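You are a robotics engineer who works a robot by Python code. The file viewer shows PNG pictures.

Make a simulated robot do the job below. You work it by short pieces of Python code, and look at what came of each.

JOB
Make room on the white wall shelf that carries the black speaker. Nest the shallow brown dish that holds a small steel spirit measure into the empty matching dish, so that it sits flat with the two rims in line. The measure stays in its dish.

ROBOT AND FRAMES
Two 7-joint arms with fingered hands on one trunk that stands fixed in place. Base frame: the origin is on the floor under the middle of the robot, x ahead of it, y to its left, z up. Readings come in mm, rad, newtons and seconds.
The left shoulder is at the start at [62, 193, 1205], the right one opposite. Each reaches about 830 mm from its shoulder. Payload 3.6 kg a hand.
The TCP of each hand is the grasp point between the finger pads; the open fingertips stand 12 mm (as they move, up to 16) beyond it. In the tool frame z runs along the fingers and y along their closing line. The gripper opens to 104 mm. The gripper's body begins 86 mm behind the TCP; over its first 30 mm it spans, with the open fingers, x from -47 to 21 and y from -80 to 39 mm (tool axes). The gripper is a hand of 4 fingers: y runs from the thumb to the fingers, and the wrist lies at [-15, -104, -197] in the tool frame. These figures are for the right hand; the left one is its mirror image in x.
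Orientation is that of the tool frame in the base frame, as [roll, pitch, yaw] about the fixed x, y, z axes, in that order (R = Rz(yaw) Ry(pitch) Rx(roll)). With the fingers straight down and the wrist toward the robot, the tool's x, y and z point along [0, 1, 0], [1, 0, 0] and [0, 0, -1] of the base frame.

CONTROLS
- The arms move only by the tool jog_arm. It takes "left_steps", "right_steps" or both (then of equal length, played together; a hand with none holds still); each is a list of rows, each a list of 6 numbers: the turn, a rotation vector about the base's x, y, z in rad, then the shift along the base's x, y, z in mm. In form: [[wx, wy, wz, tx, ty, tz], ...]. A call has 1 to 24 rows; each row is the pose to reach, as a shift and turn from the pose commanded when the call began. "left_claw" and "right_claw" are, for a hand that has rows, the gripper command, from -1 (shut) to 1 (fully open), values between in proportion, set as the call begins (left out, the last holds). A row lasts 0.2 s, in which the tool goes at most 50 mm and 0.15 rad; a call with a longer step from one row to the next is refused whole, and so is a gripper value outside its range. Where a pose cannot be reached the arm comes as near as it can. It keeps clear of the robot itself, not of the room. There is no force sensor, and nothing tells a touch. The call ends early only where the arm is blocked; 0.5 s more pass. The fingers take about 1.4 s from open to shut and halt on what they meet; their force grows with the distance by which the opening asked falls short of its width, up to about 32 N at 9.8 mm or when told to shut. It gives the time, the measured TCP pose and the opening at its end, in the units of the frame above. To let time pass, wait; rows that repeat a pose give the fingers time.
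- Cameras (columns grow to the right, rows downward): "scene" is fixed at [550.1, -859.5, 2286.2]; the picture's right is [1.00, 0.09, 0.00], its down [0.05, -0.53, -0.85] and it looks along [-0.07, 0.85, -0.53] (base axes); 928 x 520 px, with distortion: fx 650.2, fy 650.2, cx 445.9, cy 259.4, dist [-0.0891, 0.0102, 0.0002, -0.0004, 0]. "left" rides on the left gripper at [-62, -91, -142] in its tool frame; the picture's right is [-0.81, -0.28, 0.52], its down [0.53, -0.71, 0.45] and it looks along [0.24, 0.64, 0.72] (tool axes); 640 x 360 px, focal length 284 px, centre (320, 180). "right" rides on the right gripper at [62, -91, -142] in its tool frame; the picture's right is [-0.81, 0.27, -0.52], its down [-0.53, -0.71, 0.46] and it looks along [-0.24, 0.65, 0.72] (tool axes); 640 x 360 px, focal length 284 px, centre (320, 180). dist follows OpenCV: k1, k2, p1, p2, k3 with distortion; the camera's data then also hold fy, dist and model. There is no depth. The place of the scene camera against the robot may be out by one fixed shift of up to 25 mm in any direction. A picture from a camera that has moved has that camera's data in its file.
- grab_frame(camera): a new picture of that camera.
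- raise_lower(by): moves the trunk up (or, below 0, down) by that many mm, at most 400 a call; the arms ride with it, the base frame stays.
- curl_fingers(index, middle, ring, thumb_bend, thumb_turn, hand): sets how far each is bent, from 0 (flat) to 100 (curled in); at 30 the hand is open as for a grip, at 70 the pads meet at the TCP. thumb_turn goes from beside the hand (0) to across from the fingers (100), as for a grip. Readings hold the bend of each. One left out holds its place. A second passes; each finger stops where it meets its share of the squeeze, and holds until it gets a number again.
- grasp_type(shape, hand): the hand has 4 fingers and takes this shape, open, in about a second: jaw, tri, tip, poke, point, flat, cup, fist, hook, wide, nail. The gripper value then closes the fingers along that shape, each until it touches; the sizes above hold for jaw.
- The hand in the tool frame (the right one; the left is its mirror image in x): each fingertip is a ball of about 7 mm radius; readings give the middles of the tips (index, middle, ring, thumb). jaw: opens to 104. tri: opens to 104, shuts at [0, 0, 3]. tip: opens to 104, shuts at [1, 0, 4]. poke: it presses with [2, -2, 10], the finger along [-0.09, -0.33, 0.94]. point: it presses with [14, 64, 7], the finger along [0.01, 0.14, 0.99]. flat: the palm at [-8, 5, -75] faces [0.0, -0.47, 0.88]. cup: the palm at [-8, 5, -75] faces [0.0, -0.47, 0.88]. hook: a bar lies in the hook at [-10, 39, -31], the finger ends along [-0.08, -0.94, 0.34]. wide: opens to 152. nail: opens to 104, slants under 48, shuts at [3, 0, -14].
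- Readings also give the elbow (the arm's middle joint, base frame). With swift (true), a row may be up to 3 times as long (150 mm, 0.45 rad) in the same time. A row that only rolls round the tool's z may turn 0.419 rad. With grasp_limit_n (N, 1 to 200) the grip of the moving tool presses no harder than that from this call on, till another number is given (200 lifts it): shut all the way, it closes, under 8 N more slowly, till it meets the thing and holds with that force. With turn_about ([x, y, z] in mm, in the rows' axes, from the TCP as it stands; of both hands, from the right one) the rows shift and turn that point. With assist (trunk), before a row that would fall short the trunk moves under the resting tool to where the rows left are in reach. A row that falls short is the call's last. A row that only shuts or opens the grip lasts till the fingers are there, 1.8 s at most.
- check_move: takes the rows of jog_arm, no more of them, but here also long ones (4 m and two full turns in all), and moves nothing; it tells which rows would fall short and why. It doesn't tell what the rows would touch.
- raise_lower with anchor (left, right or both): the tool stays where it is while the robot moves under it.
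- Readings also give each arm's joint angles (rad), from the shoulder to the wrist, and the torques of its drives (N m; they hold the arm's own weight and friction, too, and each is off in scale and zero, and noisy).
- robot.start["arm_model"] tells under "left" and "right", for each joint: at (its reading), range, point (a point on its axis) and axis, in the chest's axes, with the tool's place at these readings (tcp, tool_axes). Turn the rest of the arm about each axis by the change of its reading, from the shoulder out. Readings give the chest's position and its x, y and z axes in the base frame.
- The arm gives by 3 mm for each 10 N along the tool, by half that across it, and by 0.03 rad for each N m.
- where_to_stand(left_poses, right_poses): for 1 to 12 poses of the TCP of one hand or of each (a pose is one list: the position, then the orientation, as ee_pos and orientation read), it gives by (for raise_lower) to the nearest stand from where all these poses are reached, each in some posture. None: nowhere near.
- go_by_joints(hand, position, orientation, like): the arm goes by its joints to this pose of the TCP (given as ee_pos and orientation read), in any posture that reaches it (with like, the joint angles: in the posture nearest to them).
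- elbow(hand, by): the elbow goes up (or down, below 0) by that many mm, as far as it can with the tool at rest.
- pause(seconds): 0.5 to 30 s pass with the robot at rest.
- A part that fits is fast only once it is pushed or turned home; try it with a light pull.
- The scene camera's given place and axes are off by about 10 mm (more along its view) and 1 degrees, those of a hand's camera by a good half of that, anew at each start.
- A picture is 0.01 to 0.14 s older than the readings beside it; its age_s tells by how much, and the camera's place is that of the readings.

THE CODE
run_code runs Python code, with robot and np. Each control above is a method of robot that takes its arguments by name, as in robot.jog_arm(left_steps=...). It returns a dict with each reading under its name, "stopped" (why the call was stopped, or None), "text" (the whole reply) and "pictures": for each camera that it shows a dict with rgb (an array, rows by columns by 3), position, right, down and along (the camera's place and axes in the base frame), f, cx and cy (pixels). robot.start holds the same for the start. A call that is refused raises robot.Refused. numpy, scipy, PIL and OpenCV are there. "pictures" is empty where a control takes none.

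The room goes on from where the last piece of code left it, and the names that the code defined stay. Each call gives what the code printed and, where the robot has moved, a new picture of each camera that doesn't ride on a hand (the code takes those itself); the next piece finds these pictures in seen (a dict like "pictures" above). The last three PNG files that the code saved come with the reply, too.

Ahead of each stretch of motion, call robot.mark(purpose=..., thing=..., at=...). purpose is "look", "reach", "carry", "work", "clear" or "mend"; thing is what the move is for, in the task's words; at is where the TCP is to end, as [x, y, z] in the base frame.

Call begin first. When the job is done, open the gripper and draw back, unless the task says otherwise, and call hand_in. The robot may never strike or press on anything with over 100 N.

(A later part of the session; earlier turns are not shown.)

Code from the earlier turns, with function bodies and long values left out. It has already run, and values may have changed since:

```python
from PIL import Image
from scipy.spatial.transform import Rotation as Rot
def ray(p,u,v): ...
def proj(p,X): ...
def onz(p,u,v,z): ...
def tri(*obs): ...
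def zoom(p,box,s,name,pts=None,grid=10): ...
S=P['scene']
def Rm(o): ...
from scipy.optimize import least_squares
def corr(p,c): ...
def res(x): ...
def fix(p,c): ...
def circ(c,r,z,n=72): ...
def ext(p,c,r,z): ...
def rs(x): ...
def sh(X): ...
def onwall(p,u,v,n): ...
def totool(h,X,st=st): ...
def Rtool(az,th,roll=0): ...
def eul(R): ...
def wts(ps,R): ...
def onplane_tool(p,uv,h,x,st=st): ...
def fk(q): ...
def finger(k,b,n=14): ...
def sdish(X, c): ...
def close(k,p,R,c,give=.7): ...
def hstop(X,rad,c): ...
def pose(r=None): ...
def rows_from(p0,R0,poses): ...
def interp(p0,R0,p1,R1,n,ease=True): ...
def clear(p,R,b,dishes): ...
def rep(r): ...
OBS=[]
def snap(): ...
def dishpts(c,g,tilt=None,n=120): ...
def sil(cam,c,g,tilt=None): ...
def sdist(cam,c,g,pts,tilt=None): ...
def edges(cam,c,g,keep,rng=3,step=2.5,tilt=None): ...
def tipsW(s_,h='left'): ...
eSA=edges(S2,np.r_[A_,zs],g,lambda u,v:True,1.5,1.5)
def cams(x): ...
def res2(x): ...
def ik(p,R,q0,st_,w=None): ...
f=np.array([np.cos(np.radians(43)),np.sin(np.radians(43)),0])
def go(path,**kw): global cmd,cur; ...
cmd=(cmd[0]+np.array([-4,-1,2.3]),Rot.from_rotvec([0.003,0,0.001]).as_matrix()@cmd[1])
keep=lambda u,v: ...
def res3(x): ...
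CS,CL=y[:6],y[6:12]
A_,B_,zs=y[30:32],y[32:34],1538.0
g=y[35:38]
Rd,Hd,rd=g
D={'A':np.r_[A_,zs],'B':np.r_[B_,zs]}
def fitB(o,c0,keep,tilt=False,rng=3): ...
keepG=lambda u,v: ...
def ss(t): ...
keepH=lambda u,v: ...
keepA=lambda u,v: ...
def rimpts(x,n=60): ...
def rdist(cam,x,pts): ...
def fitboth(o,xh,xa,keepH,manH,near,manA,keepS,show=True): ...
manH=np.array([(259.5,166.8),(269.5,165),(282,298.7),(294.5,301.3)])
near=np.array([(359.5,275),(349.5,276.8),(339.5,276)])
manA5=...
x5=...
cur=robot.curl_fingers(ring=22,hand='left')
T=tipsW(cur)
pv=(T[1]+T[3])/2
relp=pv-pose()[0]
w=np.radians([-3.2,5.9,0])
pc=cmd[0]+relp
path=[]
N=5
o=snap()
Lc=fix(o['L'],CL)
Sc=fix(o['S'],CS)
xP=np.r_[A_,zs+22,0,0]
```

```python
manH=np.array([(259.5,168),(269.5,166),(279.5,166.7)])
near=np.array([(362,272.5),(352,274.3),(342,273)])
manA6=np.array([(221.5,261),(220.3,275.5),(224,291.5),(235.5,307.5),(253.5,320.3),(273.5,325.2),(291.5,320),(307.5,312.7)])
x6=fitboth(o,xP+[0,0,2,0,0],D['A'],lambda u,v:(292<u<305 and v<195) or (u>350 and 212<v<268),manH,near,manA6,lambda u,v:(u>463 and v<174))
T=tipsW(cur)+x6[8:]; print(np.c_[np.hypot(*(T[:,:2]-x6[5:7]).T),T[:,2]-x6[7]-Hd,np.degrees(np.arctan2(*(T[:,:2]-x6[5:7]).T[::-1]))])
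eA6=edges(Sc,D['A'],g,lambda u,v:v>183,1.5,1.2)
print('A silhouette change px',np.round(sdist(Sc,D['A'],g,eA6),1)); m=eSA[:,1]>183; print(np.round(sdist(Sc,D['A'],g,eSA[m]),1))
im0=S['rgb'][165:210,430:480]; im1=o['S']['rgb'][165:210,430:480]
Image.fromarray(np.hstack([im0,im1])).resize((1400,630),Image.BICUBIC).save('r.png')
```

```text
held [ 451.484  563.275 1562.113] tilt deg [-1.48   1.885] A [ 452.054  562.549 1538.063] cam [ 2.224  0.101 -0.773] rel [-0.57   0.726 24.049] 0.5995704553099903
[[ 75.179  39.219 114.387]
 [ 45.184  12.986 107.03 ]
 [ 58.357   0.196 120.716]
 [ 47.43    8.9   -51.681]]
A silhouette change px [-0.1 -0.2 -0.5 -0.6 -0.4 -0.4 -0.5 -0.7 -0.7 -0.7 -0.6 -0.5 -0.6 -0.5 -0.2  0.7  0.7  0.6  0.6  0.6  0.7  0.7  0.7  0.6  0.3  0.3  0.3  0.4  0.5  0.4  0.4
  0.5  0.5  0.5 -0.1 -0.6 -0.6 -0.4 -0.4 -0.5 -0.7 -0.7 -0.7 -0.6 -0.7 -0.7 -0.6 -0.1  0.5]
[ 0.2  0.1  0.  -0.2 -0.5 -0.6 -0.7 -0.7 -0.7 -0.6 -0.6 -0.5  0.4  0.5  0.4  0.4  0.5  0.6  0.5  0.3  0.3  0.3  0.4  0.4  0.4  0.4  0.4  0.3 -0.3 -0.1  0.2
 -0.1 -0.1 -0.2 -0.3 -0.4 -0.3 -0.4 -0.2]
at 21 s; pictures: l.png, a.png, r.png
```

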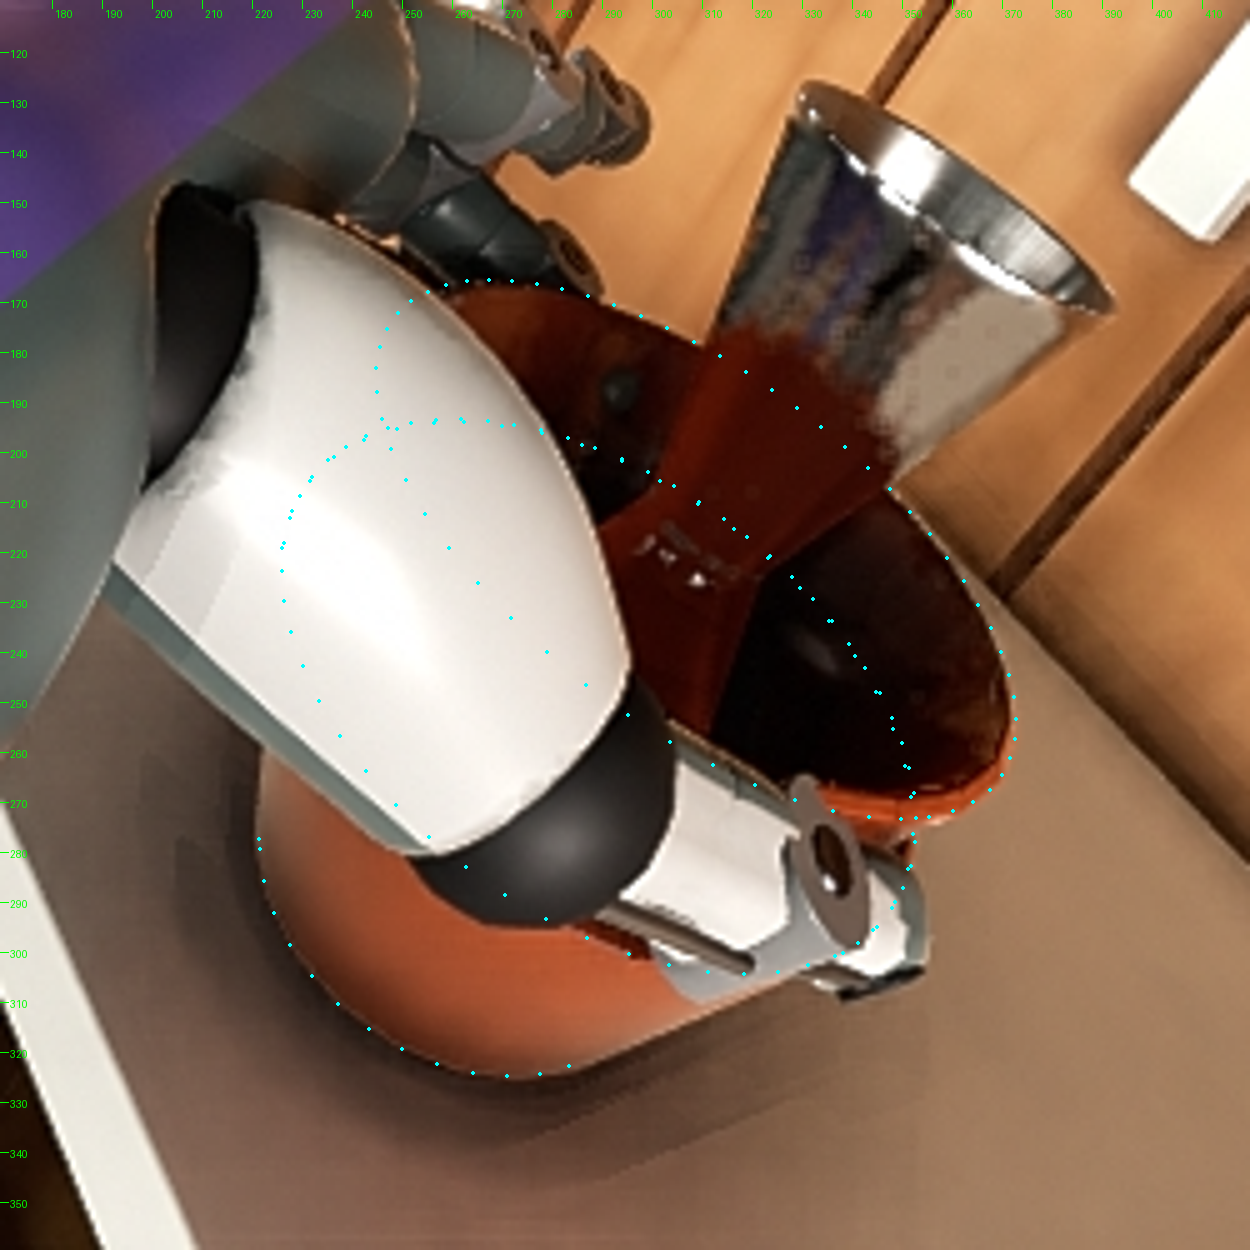

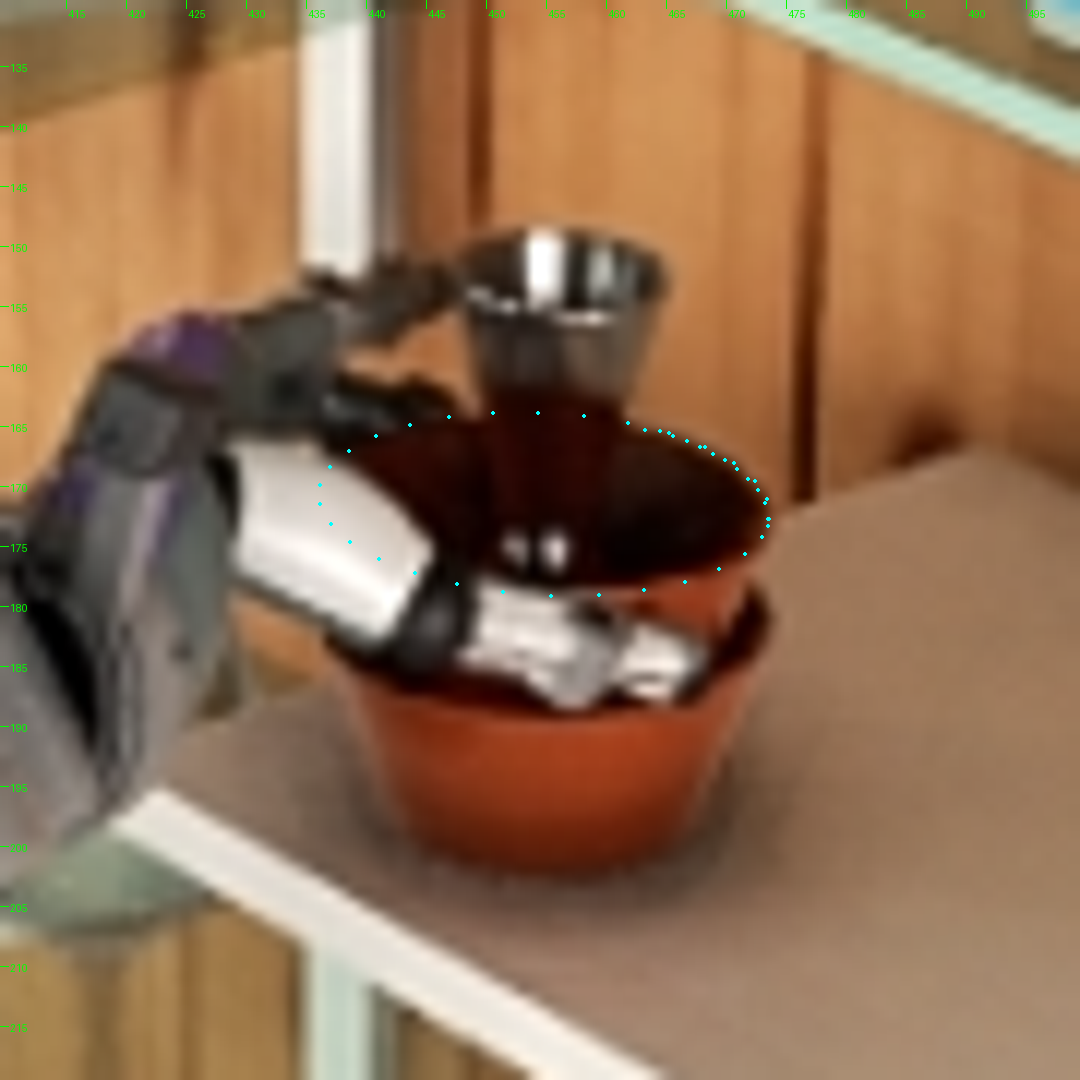

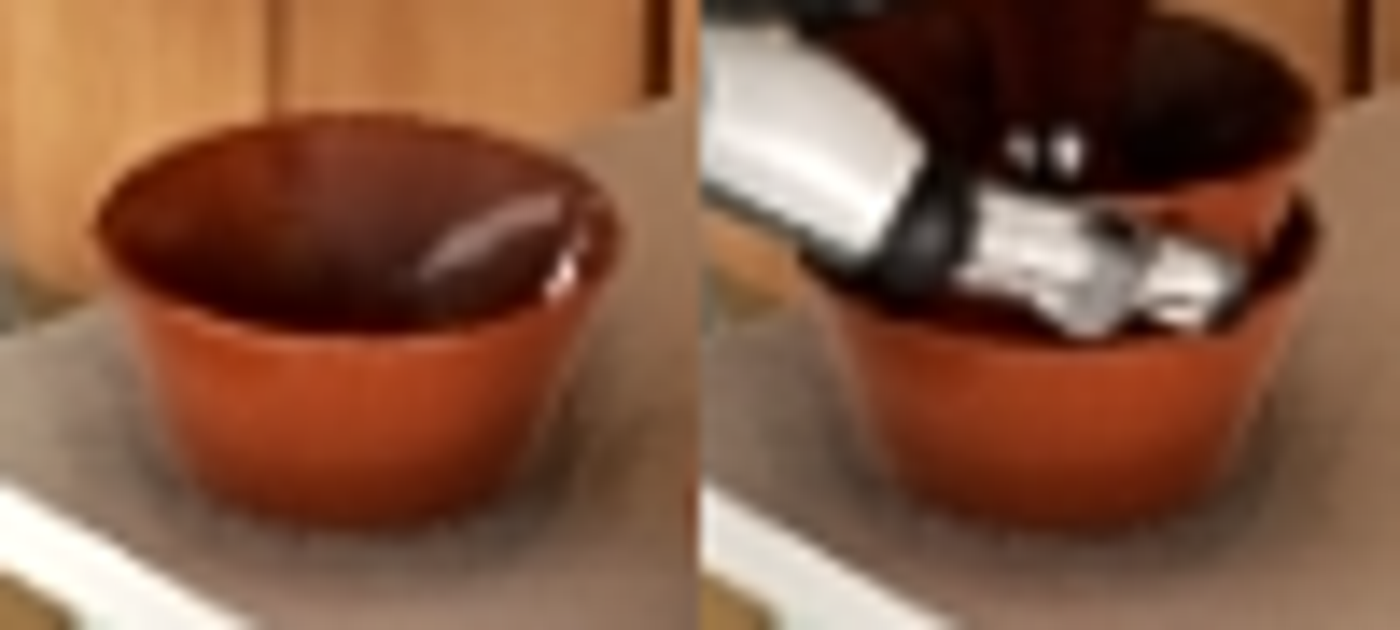

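```python
cur=robot.curl_fingers(middle=37,thumb_bend=29,hand='left')
rep(cur)
o=snap();Lc=fix(o['L'],CL);Sc=fix(o['S'],CS)
xP=np.r_[A_,zs+10,0,0]
Lq=dict(Lc);Lq['position']=Lc['position']+x6[8:]
zoom(o['L'],(170,110,420,360),5,'l.png',grid=10,pts=np.vstack([proj(Lq,rimpts(xP))]))
zoom(o['S'],(410,130,500,220),12,'a.png',grid=5,pts=np.vstack([proj(Sc,rimpts(xP,30))]))
```

```text
stopped None t 22.0
left_ee_pos [454.4, 566.4, 1598.9]
left_orientation [2.668, 1.181, -3.131]
left_gripper_width 127.2
left_shape fingers
left_bend [16.0, 37.0, 26.0, 30.0, 98.0]
left_fingertips [[-7.8, 76.9, -7.1], [10.1, 49.9, 4.5], [29.2, 65.5, -2.4], [2.2, -65.1, 0.1]]
left_joint angles [2.644, 1.045, -1.852, 1.398, 0.534, -1.669, 2.175]
left_joint torques [10.6, -8.67, 4.7, -0.92, -0.77, 0.73, -0.02]
left_elbow [114.4, 445.9, 1460.2]
chest position [-18.3, -0.6, 1315.5]
chest axes [[0.9931, 0.0, -0.1171], [0.0, 1.0, 0.0001], [0.1171, -0.0001, 0.9931]]
at 22 s; pictures: scene, l.png, a.png
```

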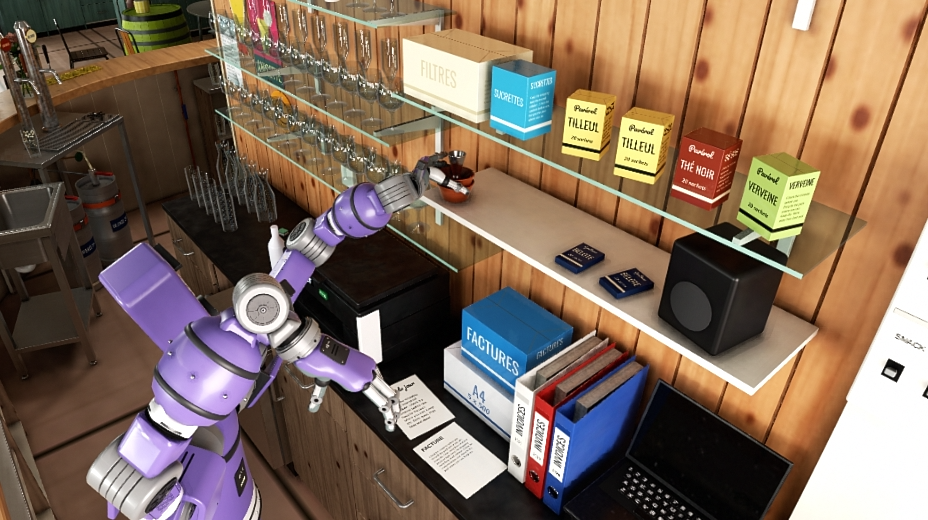

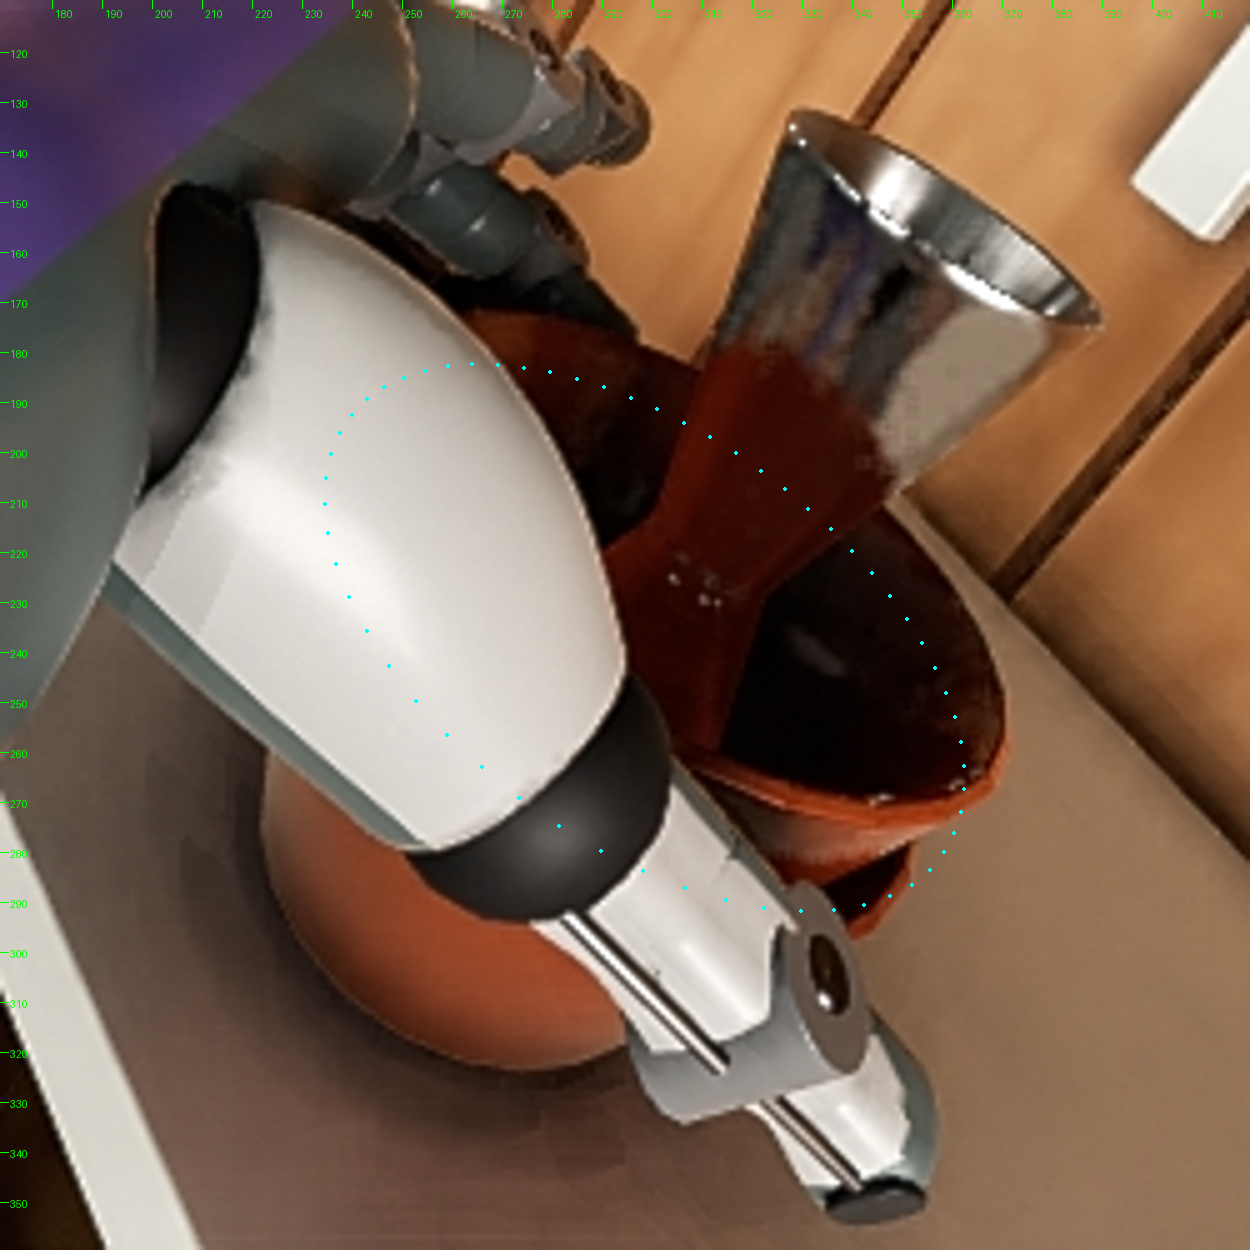

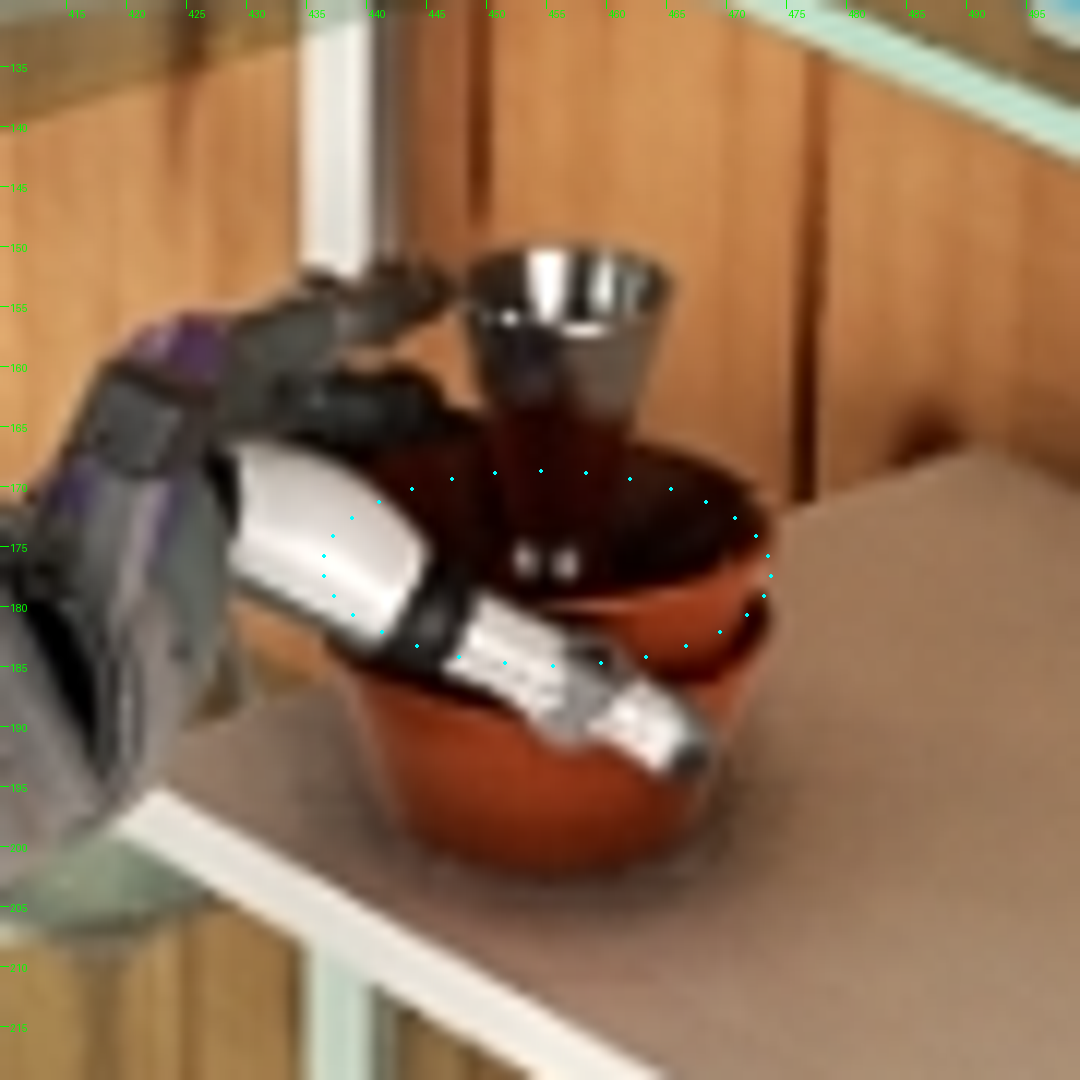

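```python
o=snap();Lc=fix(o['L'],CL);Sc=fix(o['S'],CS)
manH=np.array([(264,171.3),(274.5,172.3),(284,174.7)])
near=np.array([(362,271.5),(352,274.5),(342,274.5),(330,272.5),(318,268.5)])
manA7=np.array([(223,261),(221.7,275.5),(225.5,290.5),(237,306.5),(254.5,318.7),(274.5,323.3),(291.5,319),(343.5,295),(349.5,286.5)])
x7=fitboth(o,xP+[0,0,11,0,0],D['A'],lambda u,v:(298<u<307 and v<195) or (u>350 and 214<v<268),manH,near,manA7,lambda u,v:(u>463 and v<175))
T=tipsW(cur)+x7[8:]; print(np.c_[np.hypot(*(T[:,:2]-x7[:2]).T),T[:,2]-x7[2]-Hd,np.degrees(np.arctan2(*(T[:,:2]-x7[:2]).T[::-1]))])
im=np.clip((o['L']['rgb']/255.)**0.55*255,0,255).astype(np.uint8)
zoom(im,(220,130,390,320),6,'r.png')
```

```text
held [ 450.21   562.847 1559.84 ] tilt deg [-2.912 -0.33 ] A [ 451.945  563.818 1537.491] cam [ 1.829 -0.637 -0.236] rel [-1.736 -0.97  22.349] 0.6117366866507313
[[ 74.078  17.679 113.883]
 [ 51.582  -7.48  107.669]
 [ 69.33  -20.11  120.597]
 [ 64.05  -18.616 -58.63 ]]
at 22 s; pictures: l.png, a.png, r.png
```

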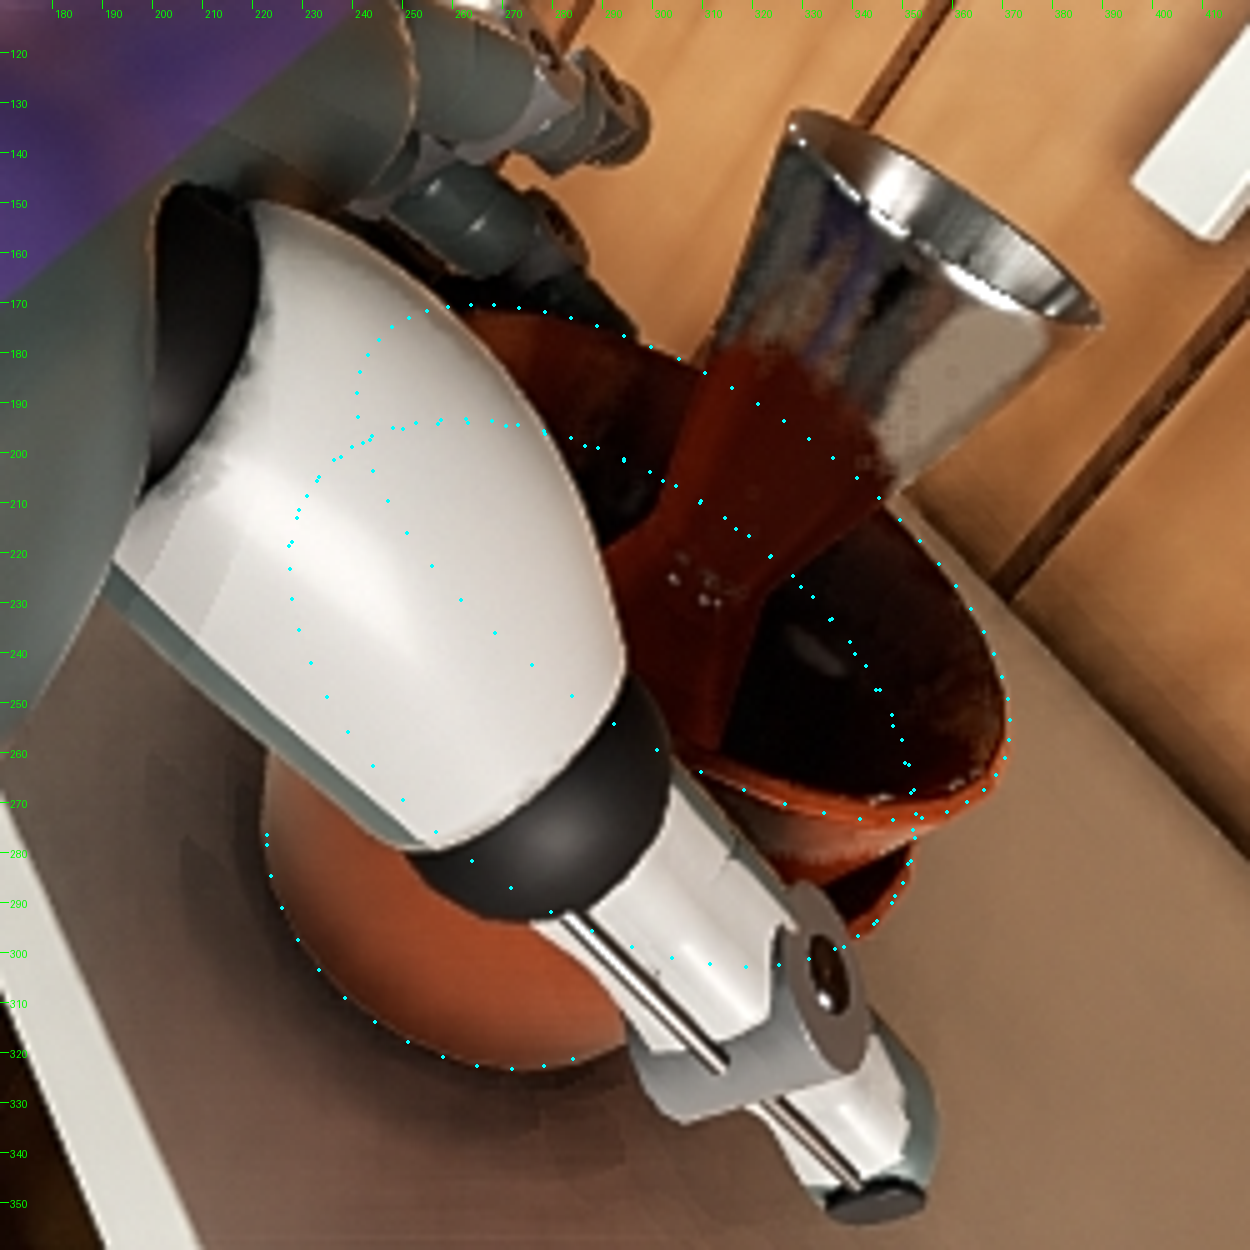

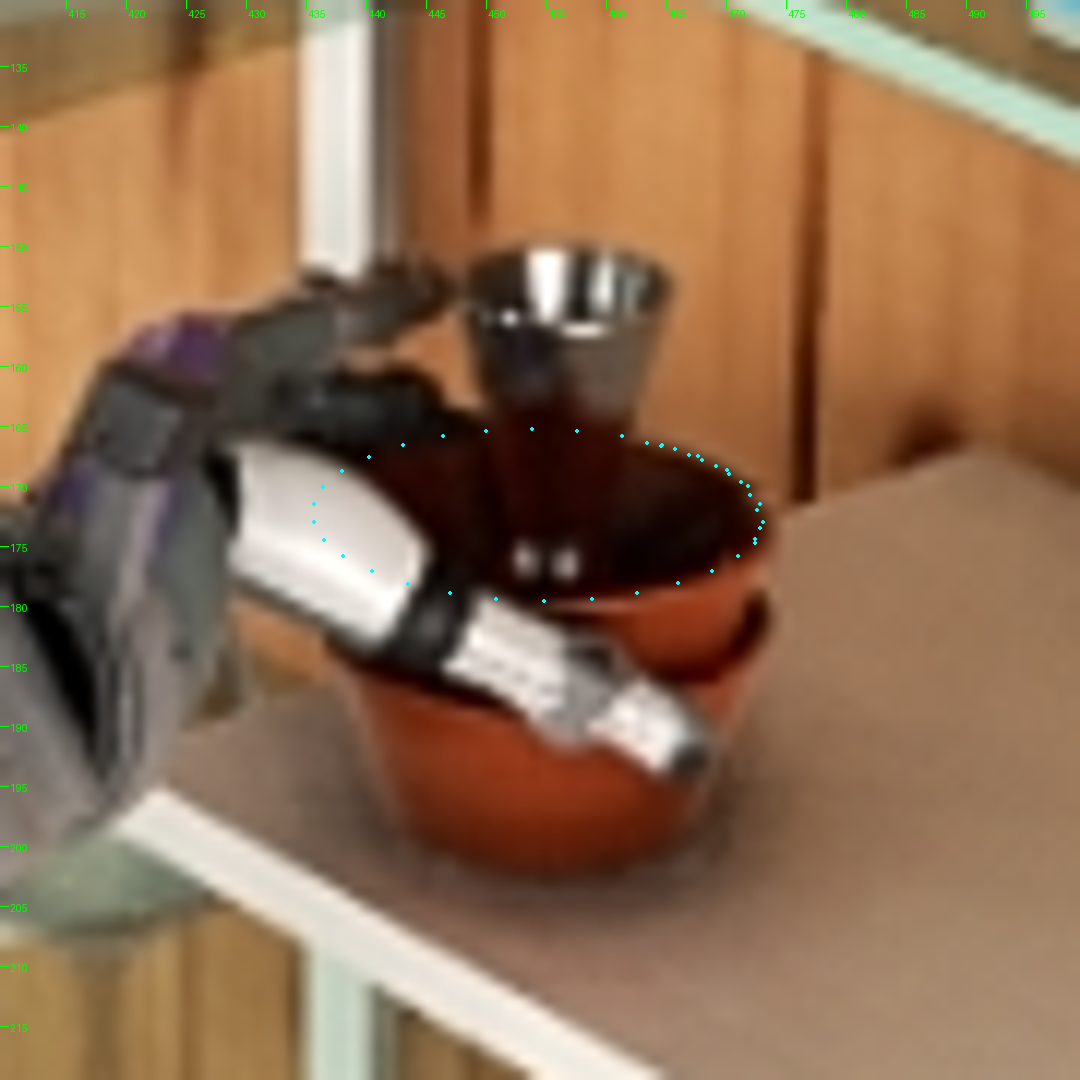

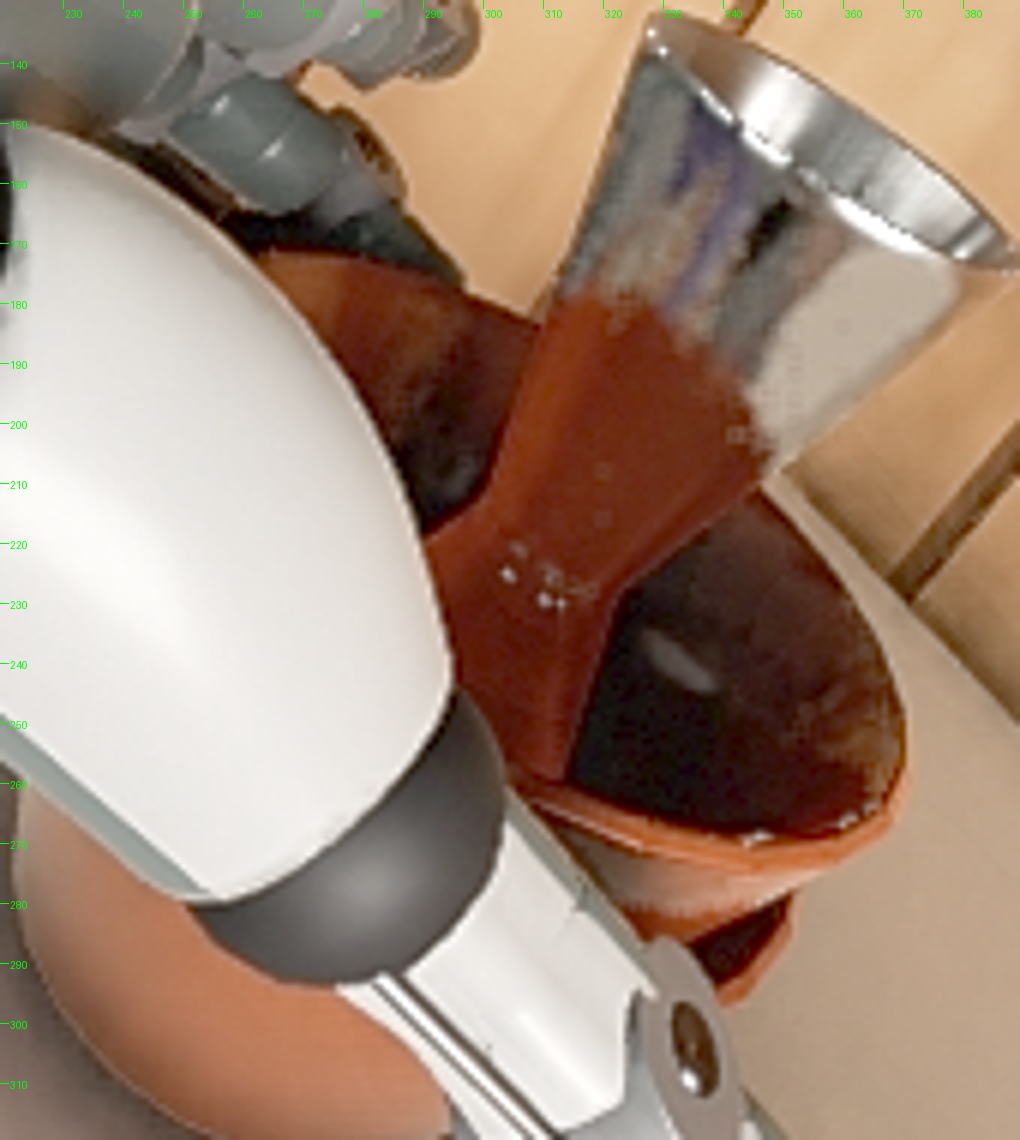

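```python
for i,q in enumerate(OBS): print(i,q['st']['t'],q['st']['left_ee_pos'])
q=OBS[6]; im=np.clip((q['L']['rgb']/255.)**0.4*300,0,255).astype(np.uint8); Lq=fix(q['L'],CL)
cA=np.array([450.3,560.8,1539.0])
zoom(im,(170,220,320,360),8,'l.png',pts=np.vstack([proj(Lq,circ(cA,45,cA[2]+44,60)),proj(Lq,circ(cA,41.8,cA[2]+44,60))]))
zoom(im,(170,220,320,360),8,'a.png',pts=np.vstack([proj(Lq,circ(cA,r_,cA[2]+z_,60)) for r_,z_ in((28.5,5),(33.5,20))]))
q=OBS[3]; im=np.clip((q['L']['rgb']/255.)**0.5*280,0,255).astype(np.uint8)
zoom(im,(240,120,410,300),6,'r.png')
```

```text
0 6.4 [436.4, 368.0, 1596.5]
1 7.3 [435.9, 368.0, 1596.7]
2 9.3 [516.8, 436.0, 1586.2]
3 11.0 [561.4, 475.5, 1579.8]
4 12.3 [563.3, 475.5, 1580.2]
5 13.2 [561.4, 476.8, 1588.3]
6 17.1 [453.7, 566.2, 1634.1]
7 18.4 [453.3, 563.8, 1613.2]
8 19.4 [453.4, 563.5, 1613.5]
9 20.8 [454.8, 566.1, 1599.2]
10 22.0 [454.4, 566.4, 1598.9]
11 22.0 [454.4, 566.4, 1598.9]
at 22 s; pictures: l.png, a.png, r.png
```

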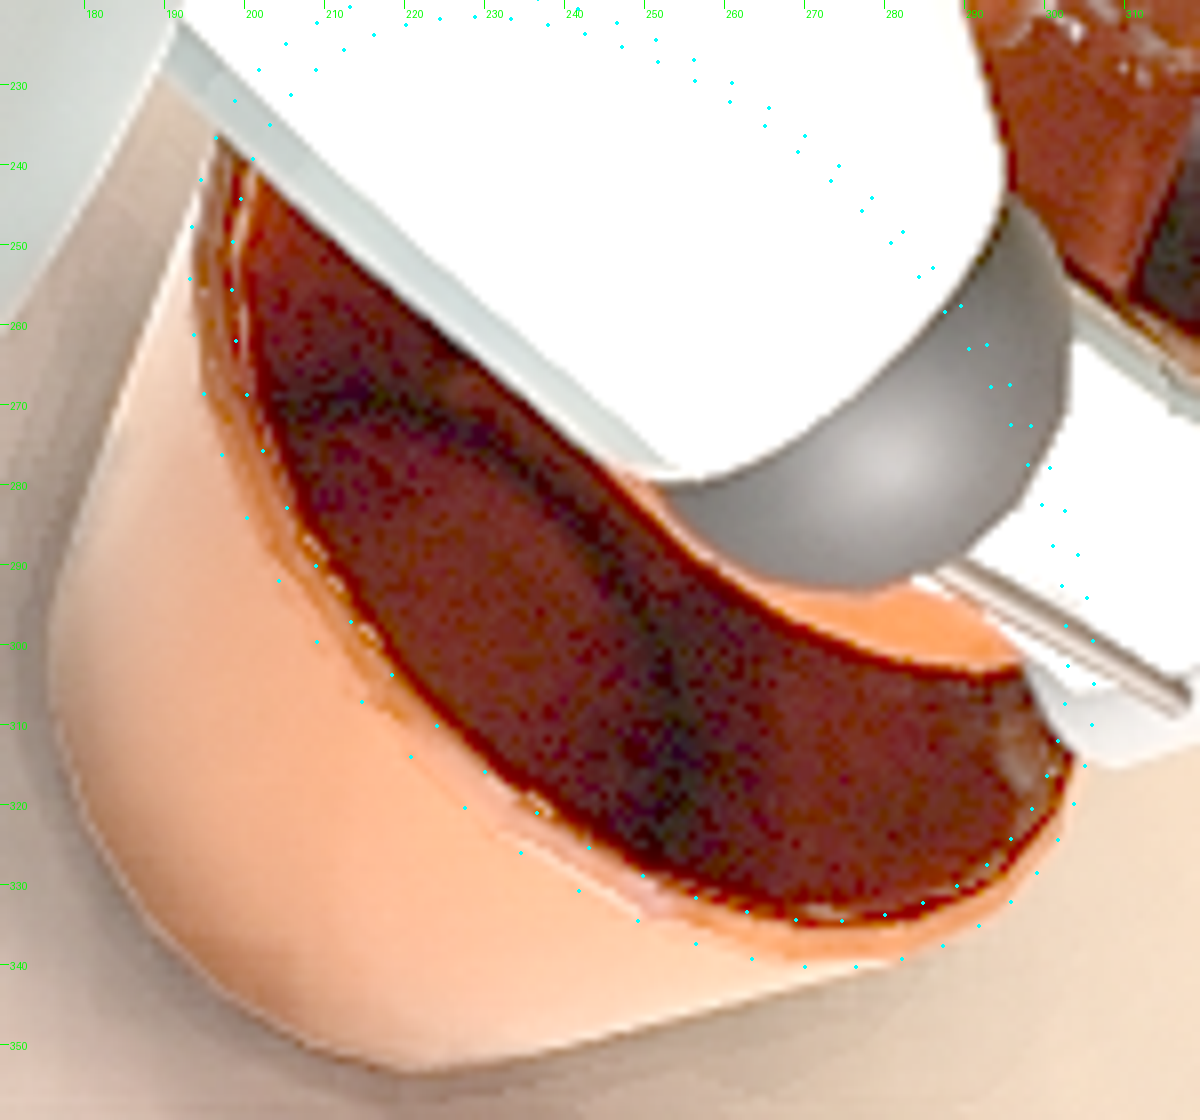

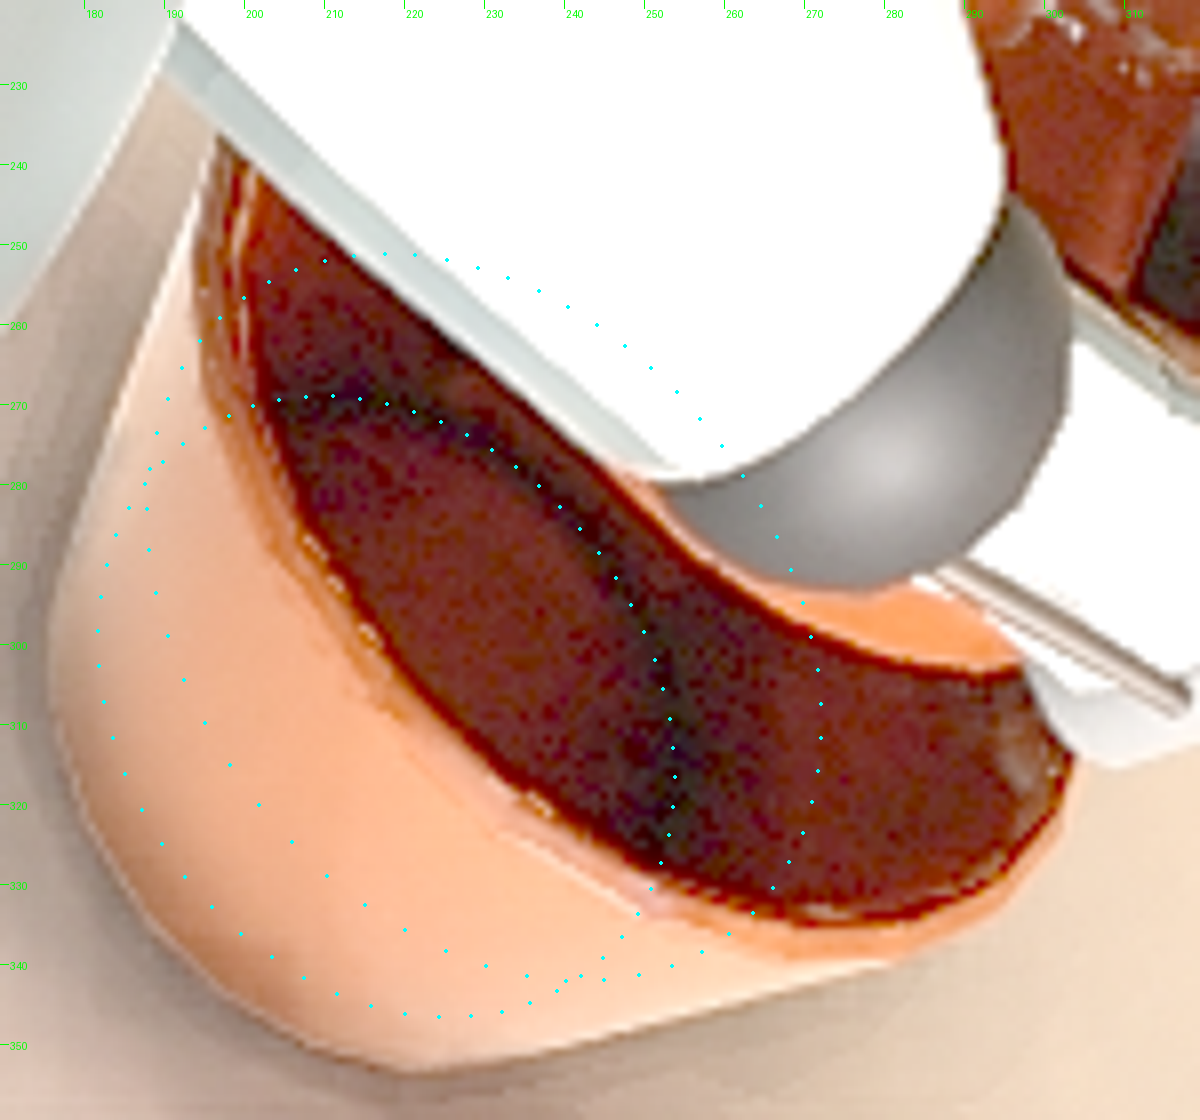

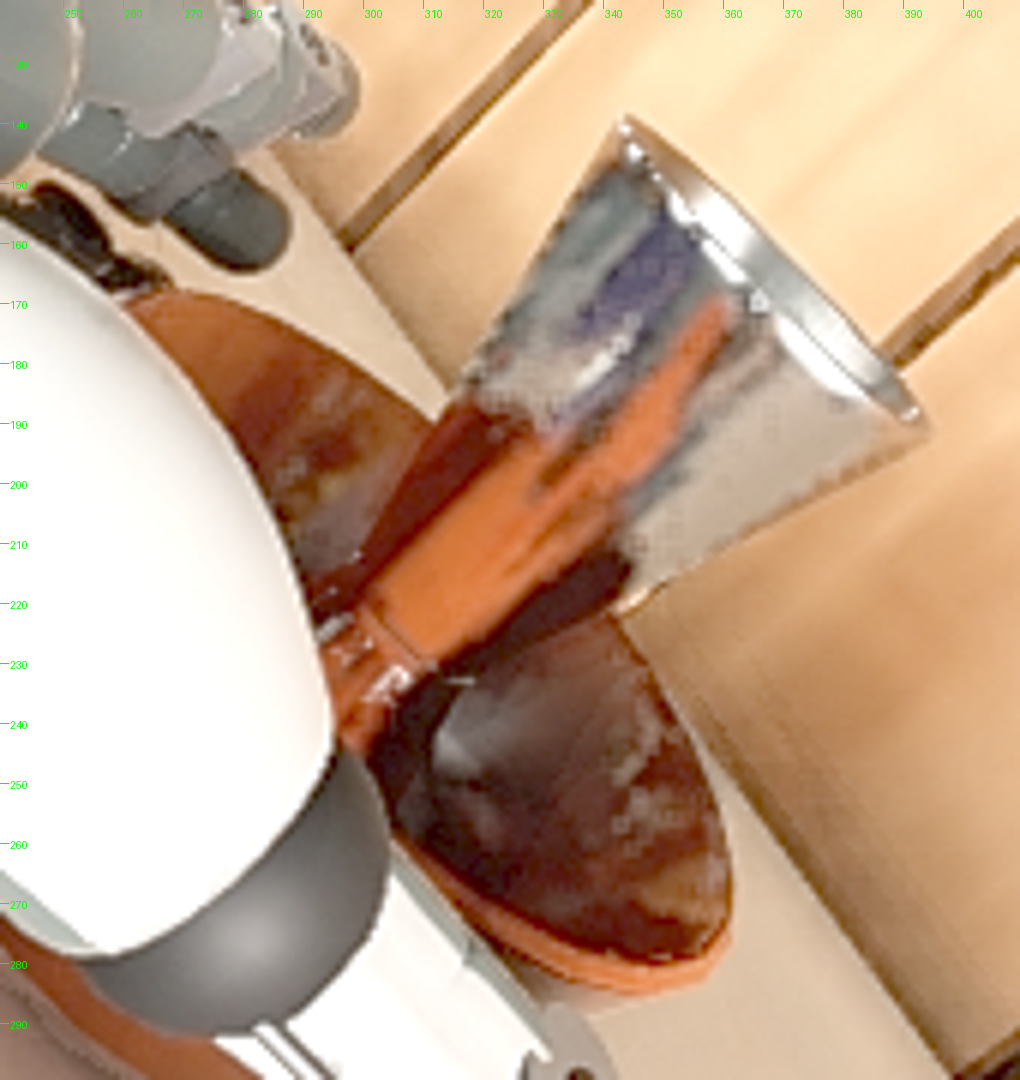

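```python
o=OBS[-1];Lc=fix(o['L'],CL);Sc=fix(o['S'],CS);Lq=dict(Lc);Lq['position']=Lc['position']+x7[8:]
Rt=Rot.from_rotvec([x7[3],x7[4],0]).as_matrix()
def inDish(X):
    q=(X-x7[:3]-[0,0,Hd])@Rt; return np.round([np.hypot(q[0],q[1]),q[2],np.degrees(np.arctan2(q[1],q[0]))],1)
p,R=pose()
for n,a,b in[('MCP',(445.3,180.5),(277,268)),('IPtop',(458.5,184.8),(335,304)),('IPbot',(456.3,190.3),(305,322)),('tip',(465.5,191),(344,337)),('thenar',(436,173.5),(240,215)),('mDIPtop',(443,160.7),(282,154))]:
    X,e=tri((Sc,*a),(Lq,*b)); print(n,np.round(e,1),'dish',inDish(X),'tool',R.T@(X-p-x7[8:]))
for k,b in dict(t=23,m=37,r=25,i=13.5).items():
    Q,rad=finger(k,b,3); X=p+x7[8:]+Q@R.T; Xl=(X-x7[:3]-[0,0,Hd])@Rt+[0,0,Hd]
    print(k,np.round(sdish(Xl,np.zeros(3))[0]-rad,1),np.round(sdish(X,x7[5:8])[0]-rad,1))
im=np.clip((o['S']['rgb']/255.)**0.6*270,0,255).astype(np.uint8)
zoom(im,(415,140,490,210),14,'a.png',grid=5)
```

```text
MCP [0.3 0.3] dish [  62.4    3.  -105.4] tool [ -1.563 -44.006 -51.509]
IPtop [1.5 1.5] dish [ 60.1  -5.7 -75.5] tool [ -5.654 -57.734 -21.953]
IPbot [0.4 0.4] dish [ 58.5 -21.1 -80.6] tool [ 10.71  -58.349 -21.278]
tip [0.8 0.8] dish [ 65.  -21.8 -61.3] tool [  3.069 -67.212  -3.029]
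thenar [1.3 1.3] dish [  72.8   19.5 -122.3] tool [ -8.205 -31.898 -75.636]
mDIPtop [0.5 0.5] dish [ 48.4  13.2 129.2] tool [ -1.355  49.817 -19.227]
t [26.9 18.9 12.1  7.8  6.3  7.3  9.9 12.2 15.3 19.1] [45.1 37.2 30.2 24.2 20.3 17.1 15.  14.1 14.3 15.9]
m [35.9 25.7 18.3 14.5 10.2  7.1  5.7  3.6  2.4  1.9] [50.3 40.9 33.6 28.7 24.1 20.2 17.  14.  11.2  8.7]
r [38.9 31.1 25.6 22.9 20.6 19.6 19.9 20.1 20.8 22. ] [45.3 37.  30.6 26.5 23.  20.4 19.1 18.  17.5 17.7]
i [33.1 26.7 22.3 19.7 19.2 19.6 20.9 22.5 24.5 26.9] [52.9 47.2 42.8 39.6 38.4 37.7 37.6 38.3 39.2 40.5]
at 22 s; pictures: a.png
```

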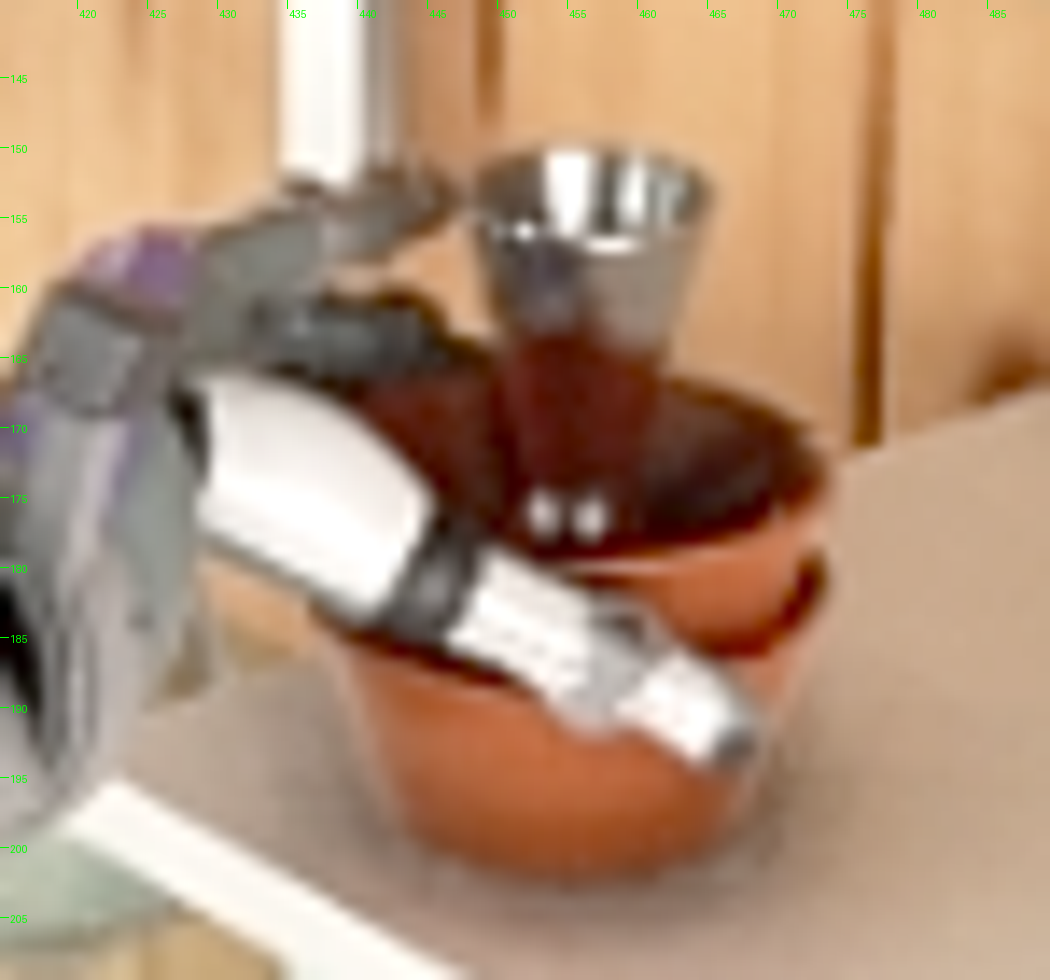

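```python
robot.mark(purpose="clear",thing="the nested brown dishes",at=(cmd[0]-f*150).round().tolist())
cur=robot.curl_fingers(middle=22,ring=22,thumb_bend=15,hand='left')
rep(cur)
o=snap();Lc=fix(o['L'],CL);Sc=fix(o['S'],CS);Lq=dict(Lc);Lq['position']=Lc['position']+x7[8:]
zoom(o['L'],(170,110,420,360),5,'l.png',grid=10,pts=np.vstack([proj(Lq,rimpts(x7[:5]))]))
zoom(o['S'],(410,130,500,220),12,'a.png',grid=5,pts=np.vstack([proj(Sc,rimpts(x7[:5],30))]))
```

```text
stopped None t 23.3
left_ee_pos [454.4, 566.5, 1598.9]
left_orientation [2.673, 1.182, -3.127]
left_gripper_width 132.9
left_shape fingers
left_bend [16.0, 25.0, 22.0, 20.0, 98.0]
left_fingertips [[-7.8, 76.9, -7.1], [10.7, 67.7, 2.4], [28.5, 70.2, -4.2], [2.2, -69.9, -3.2]]
left_joint angles [2.644, 1.045, -1.852, 1.398, 0.534, -1.669, 2.175]
left_joint torques [10.57, -8.91, 4.67, -0.88, -0.79, 0.73, -0.02]
left_elbow [114.4, 445.9, 1460.2]
chest position [-18.3, -0.4, 1315.5]
chest axes [[0.9931, 0.0, -0.1172], [0.0, 1.0, 0.0], [0.1172, 0.0, 0.9931]]
at 23 s; pictures: scene, l.png, a.png
```

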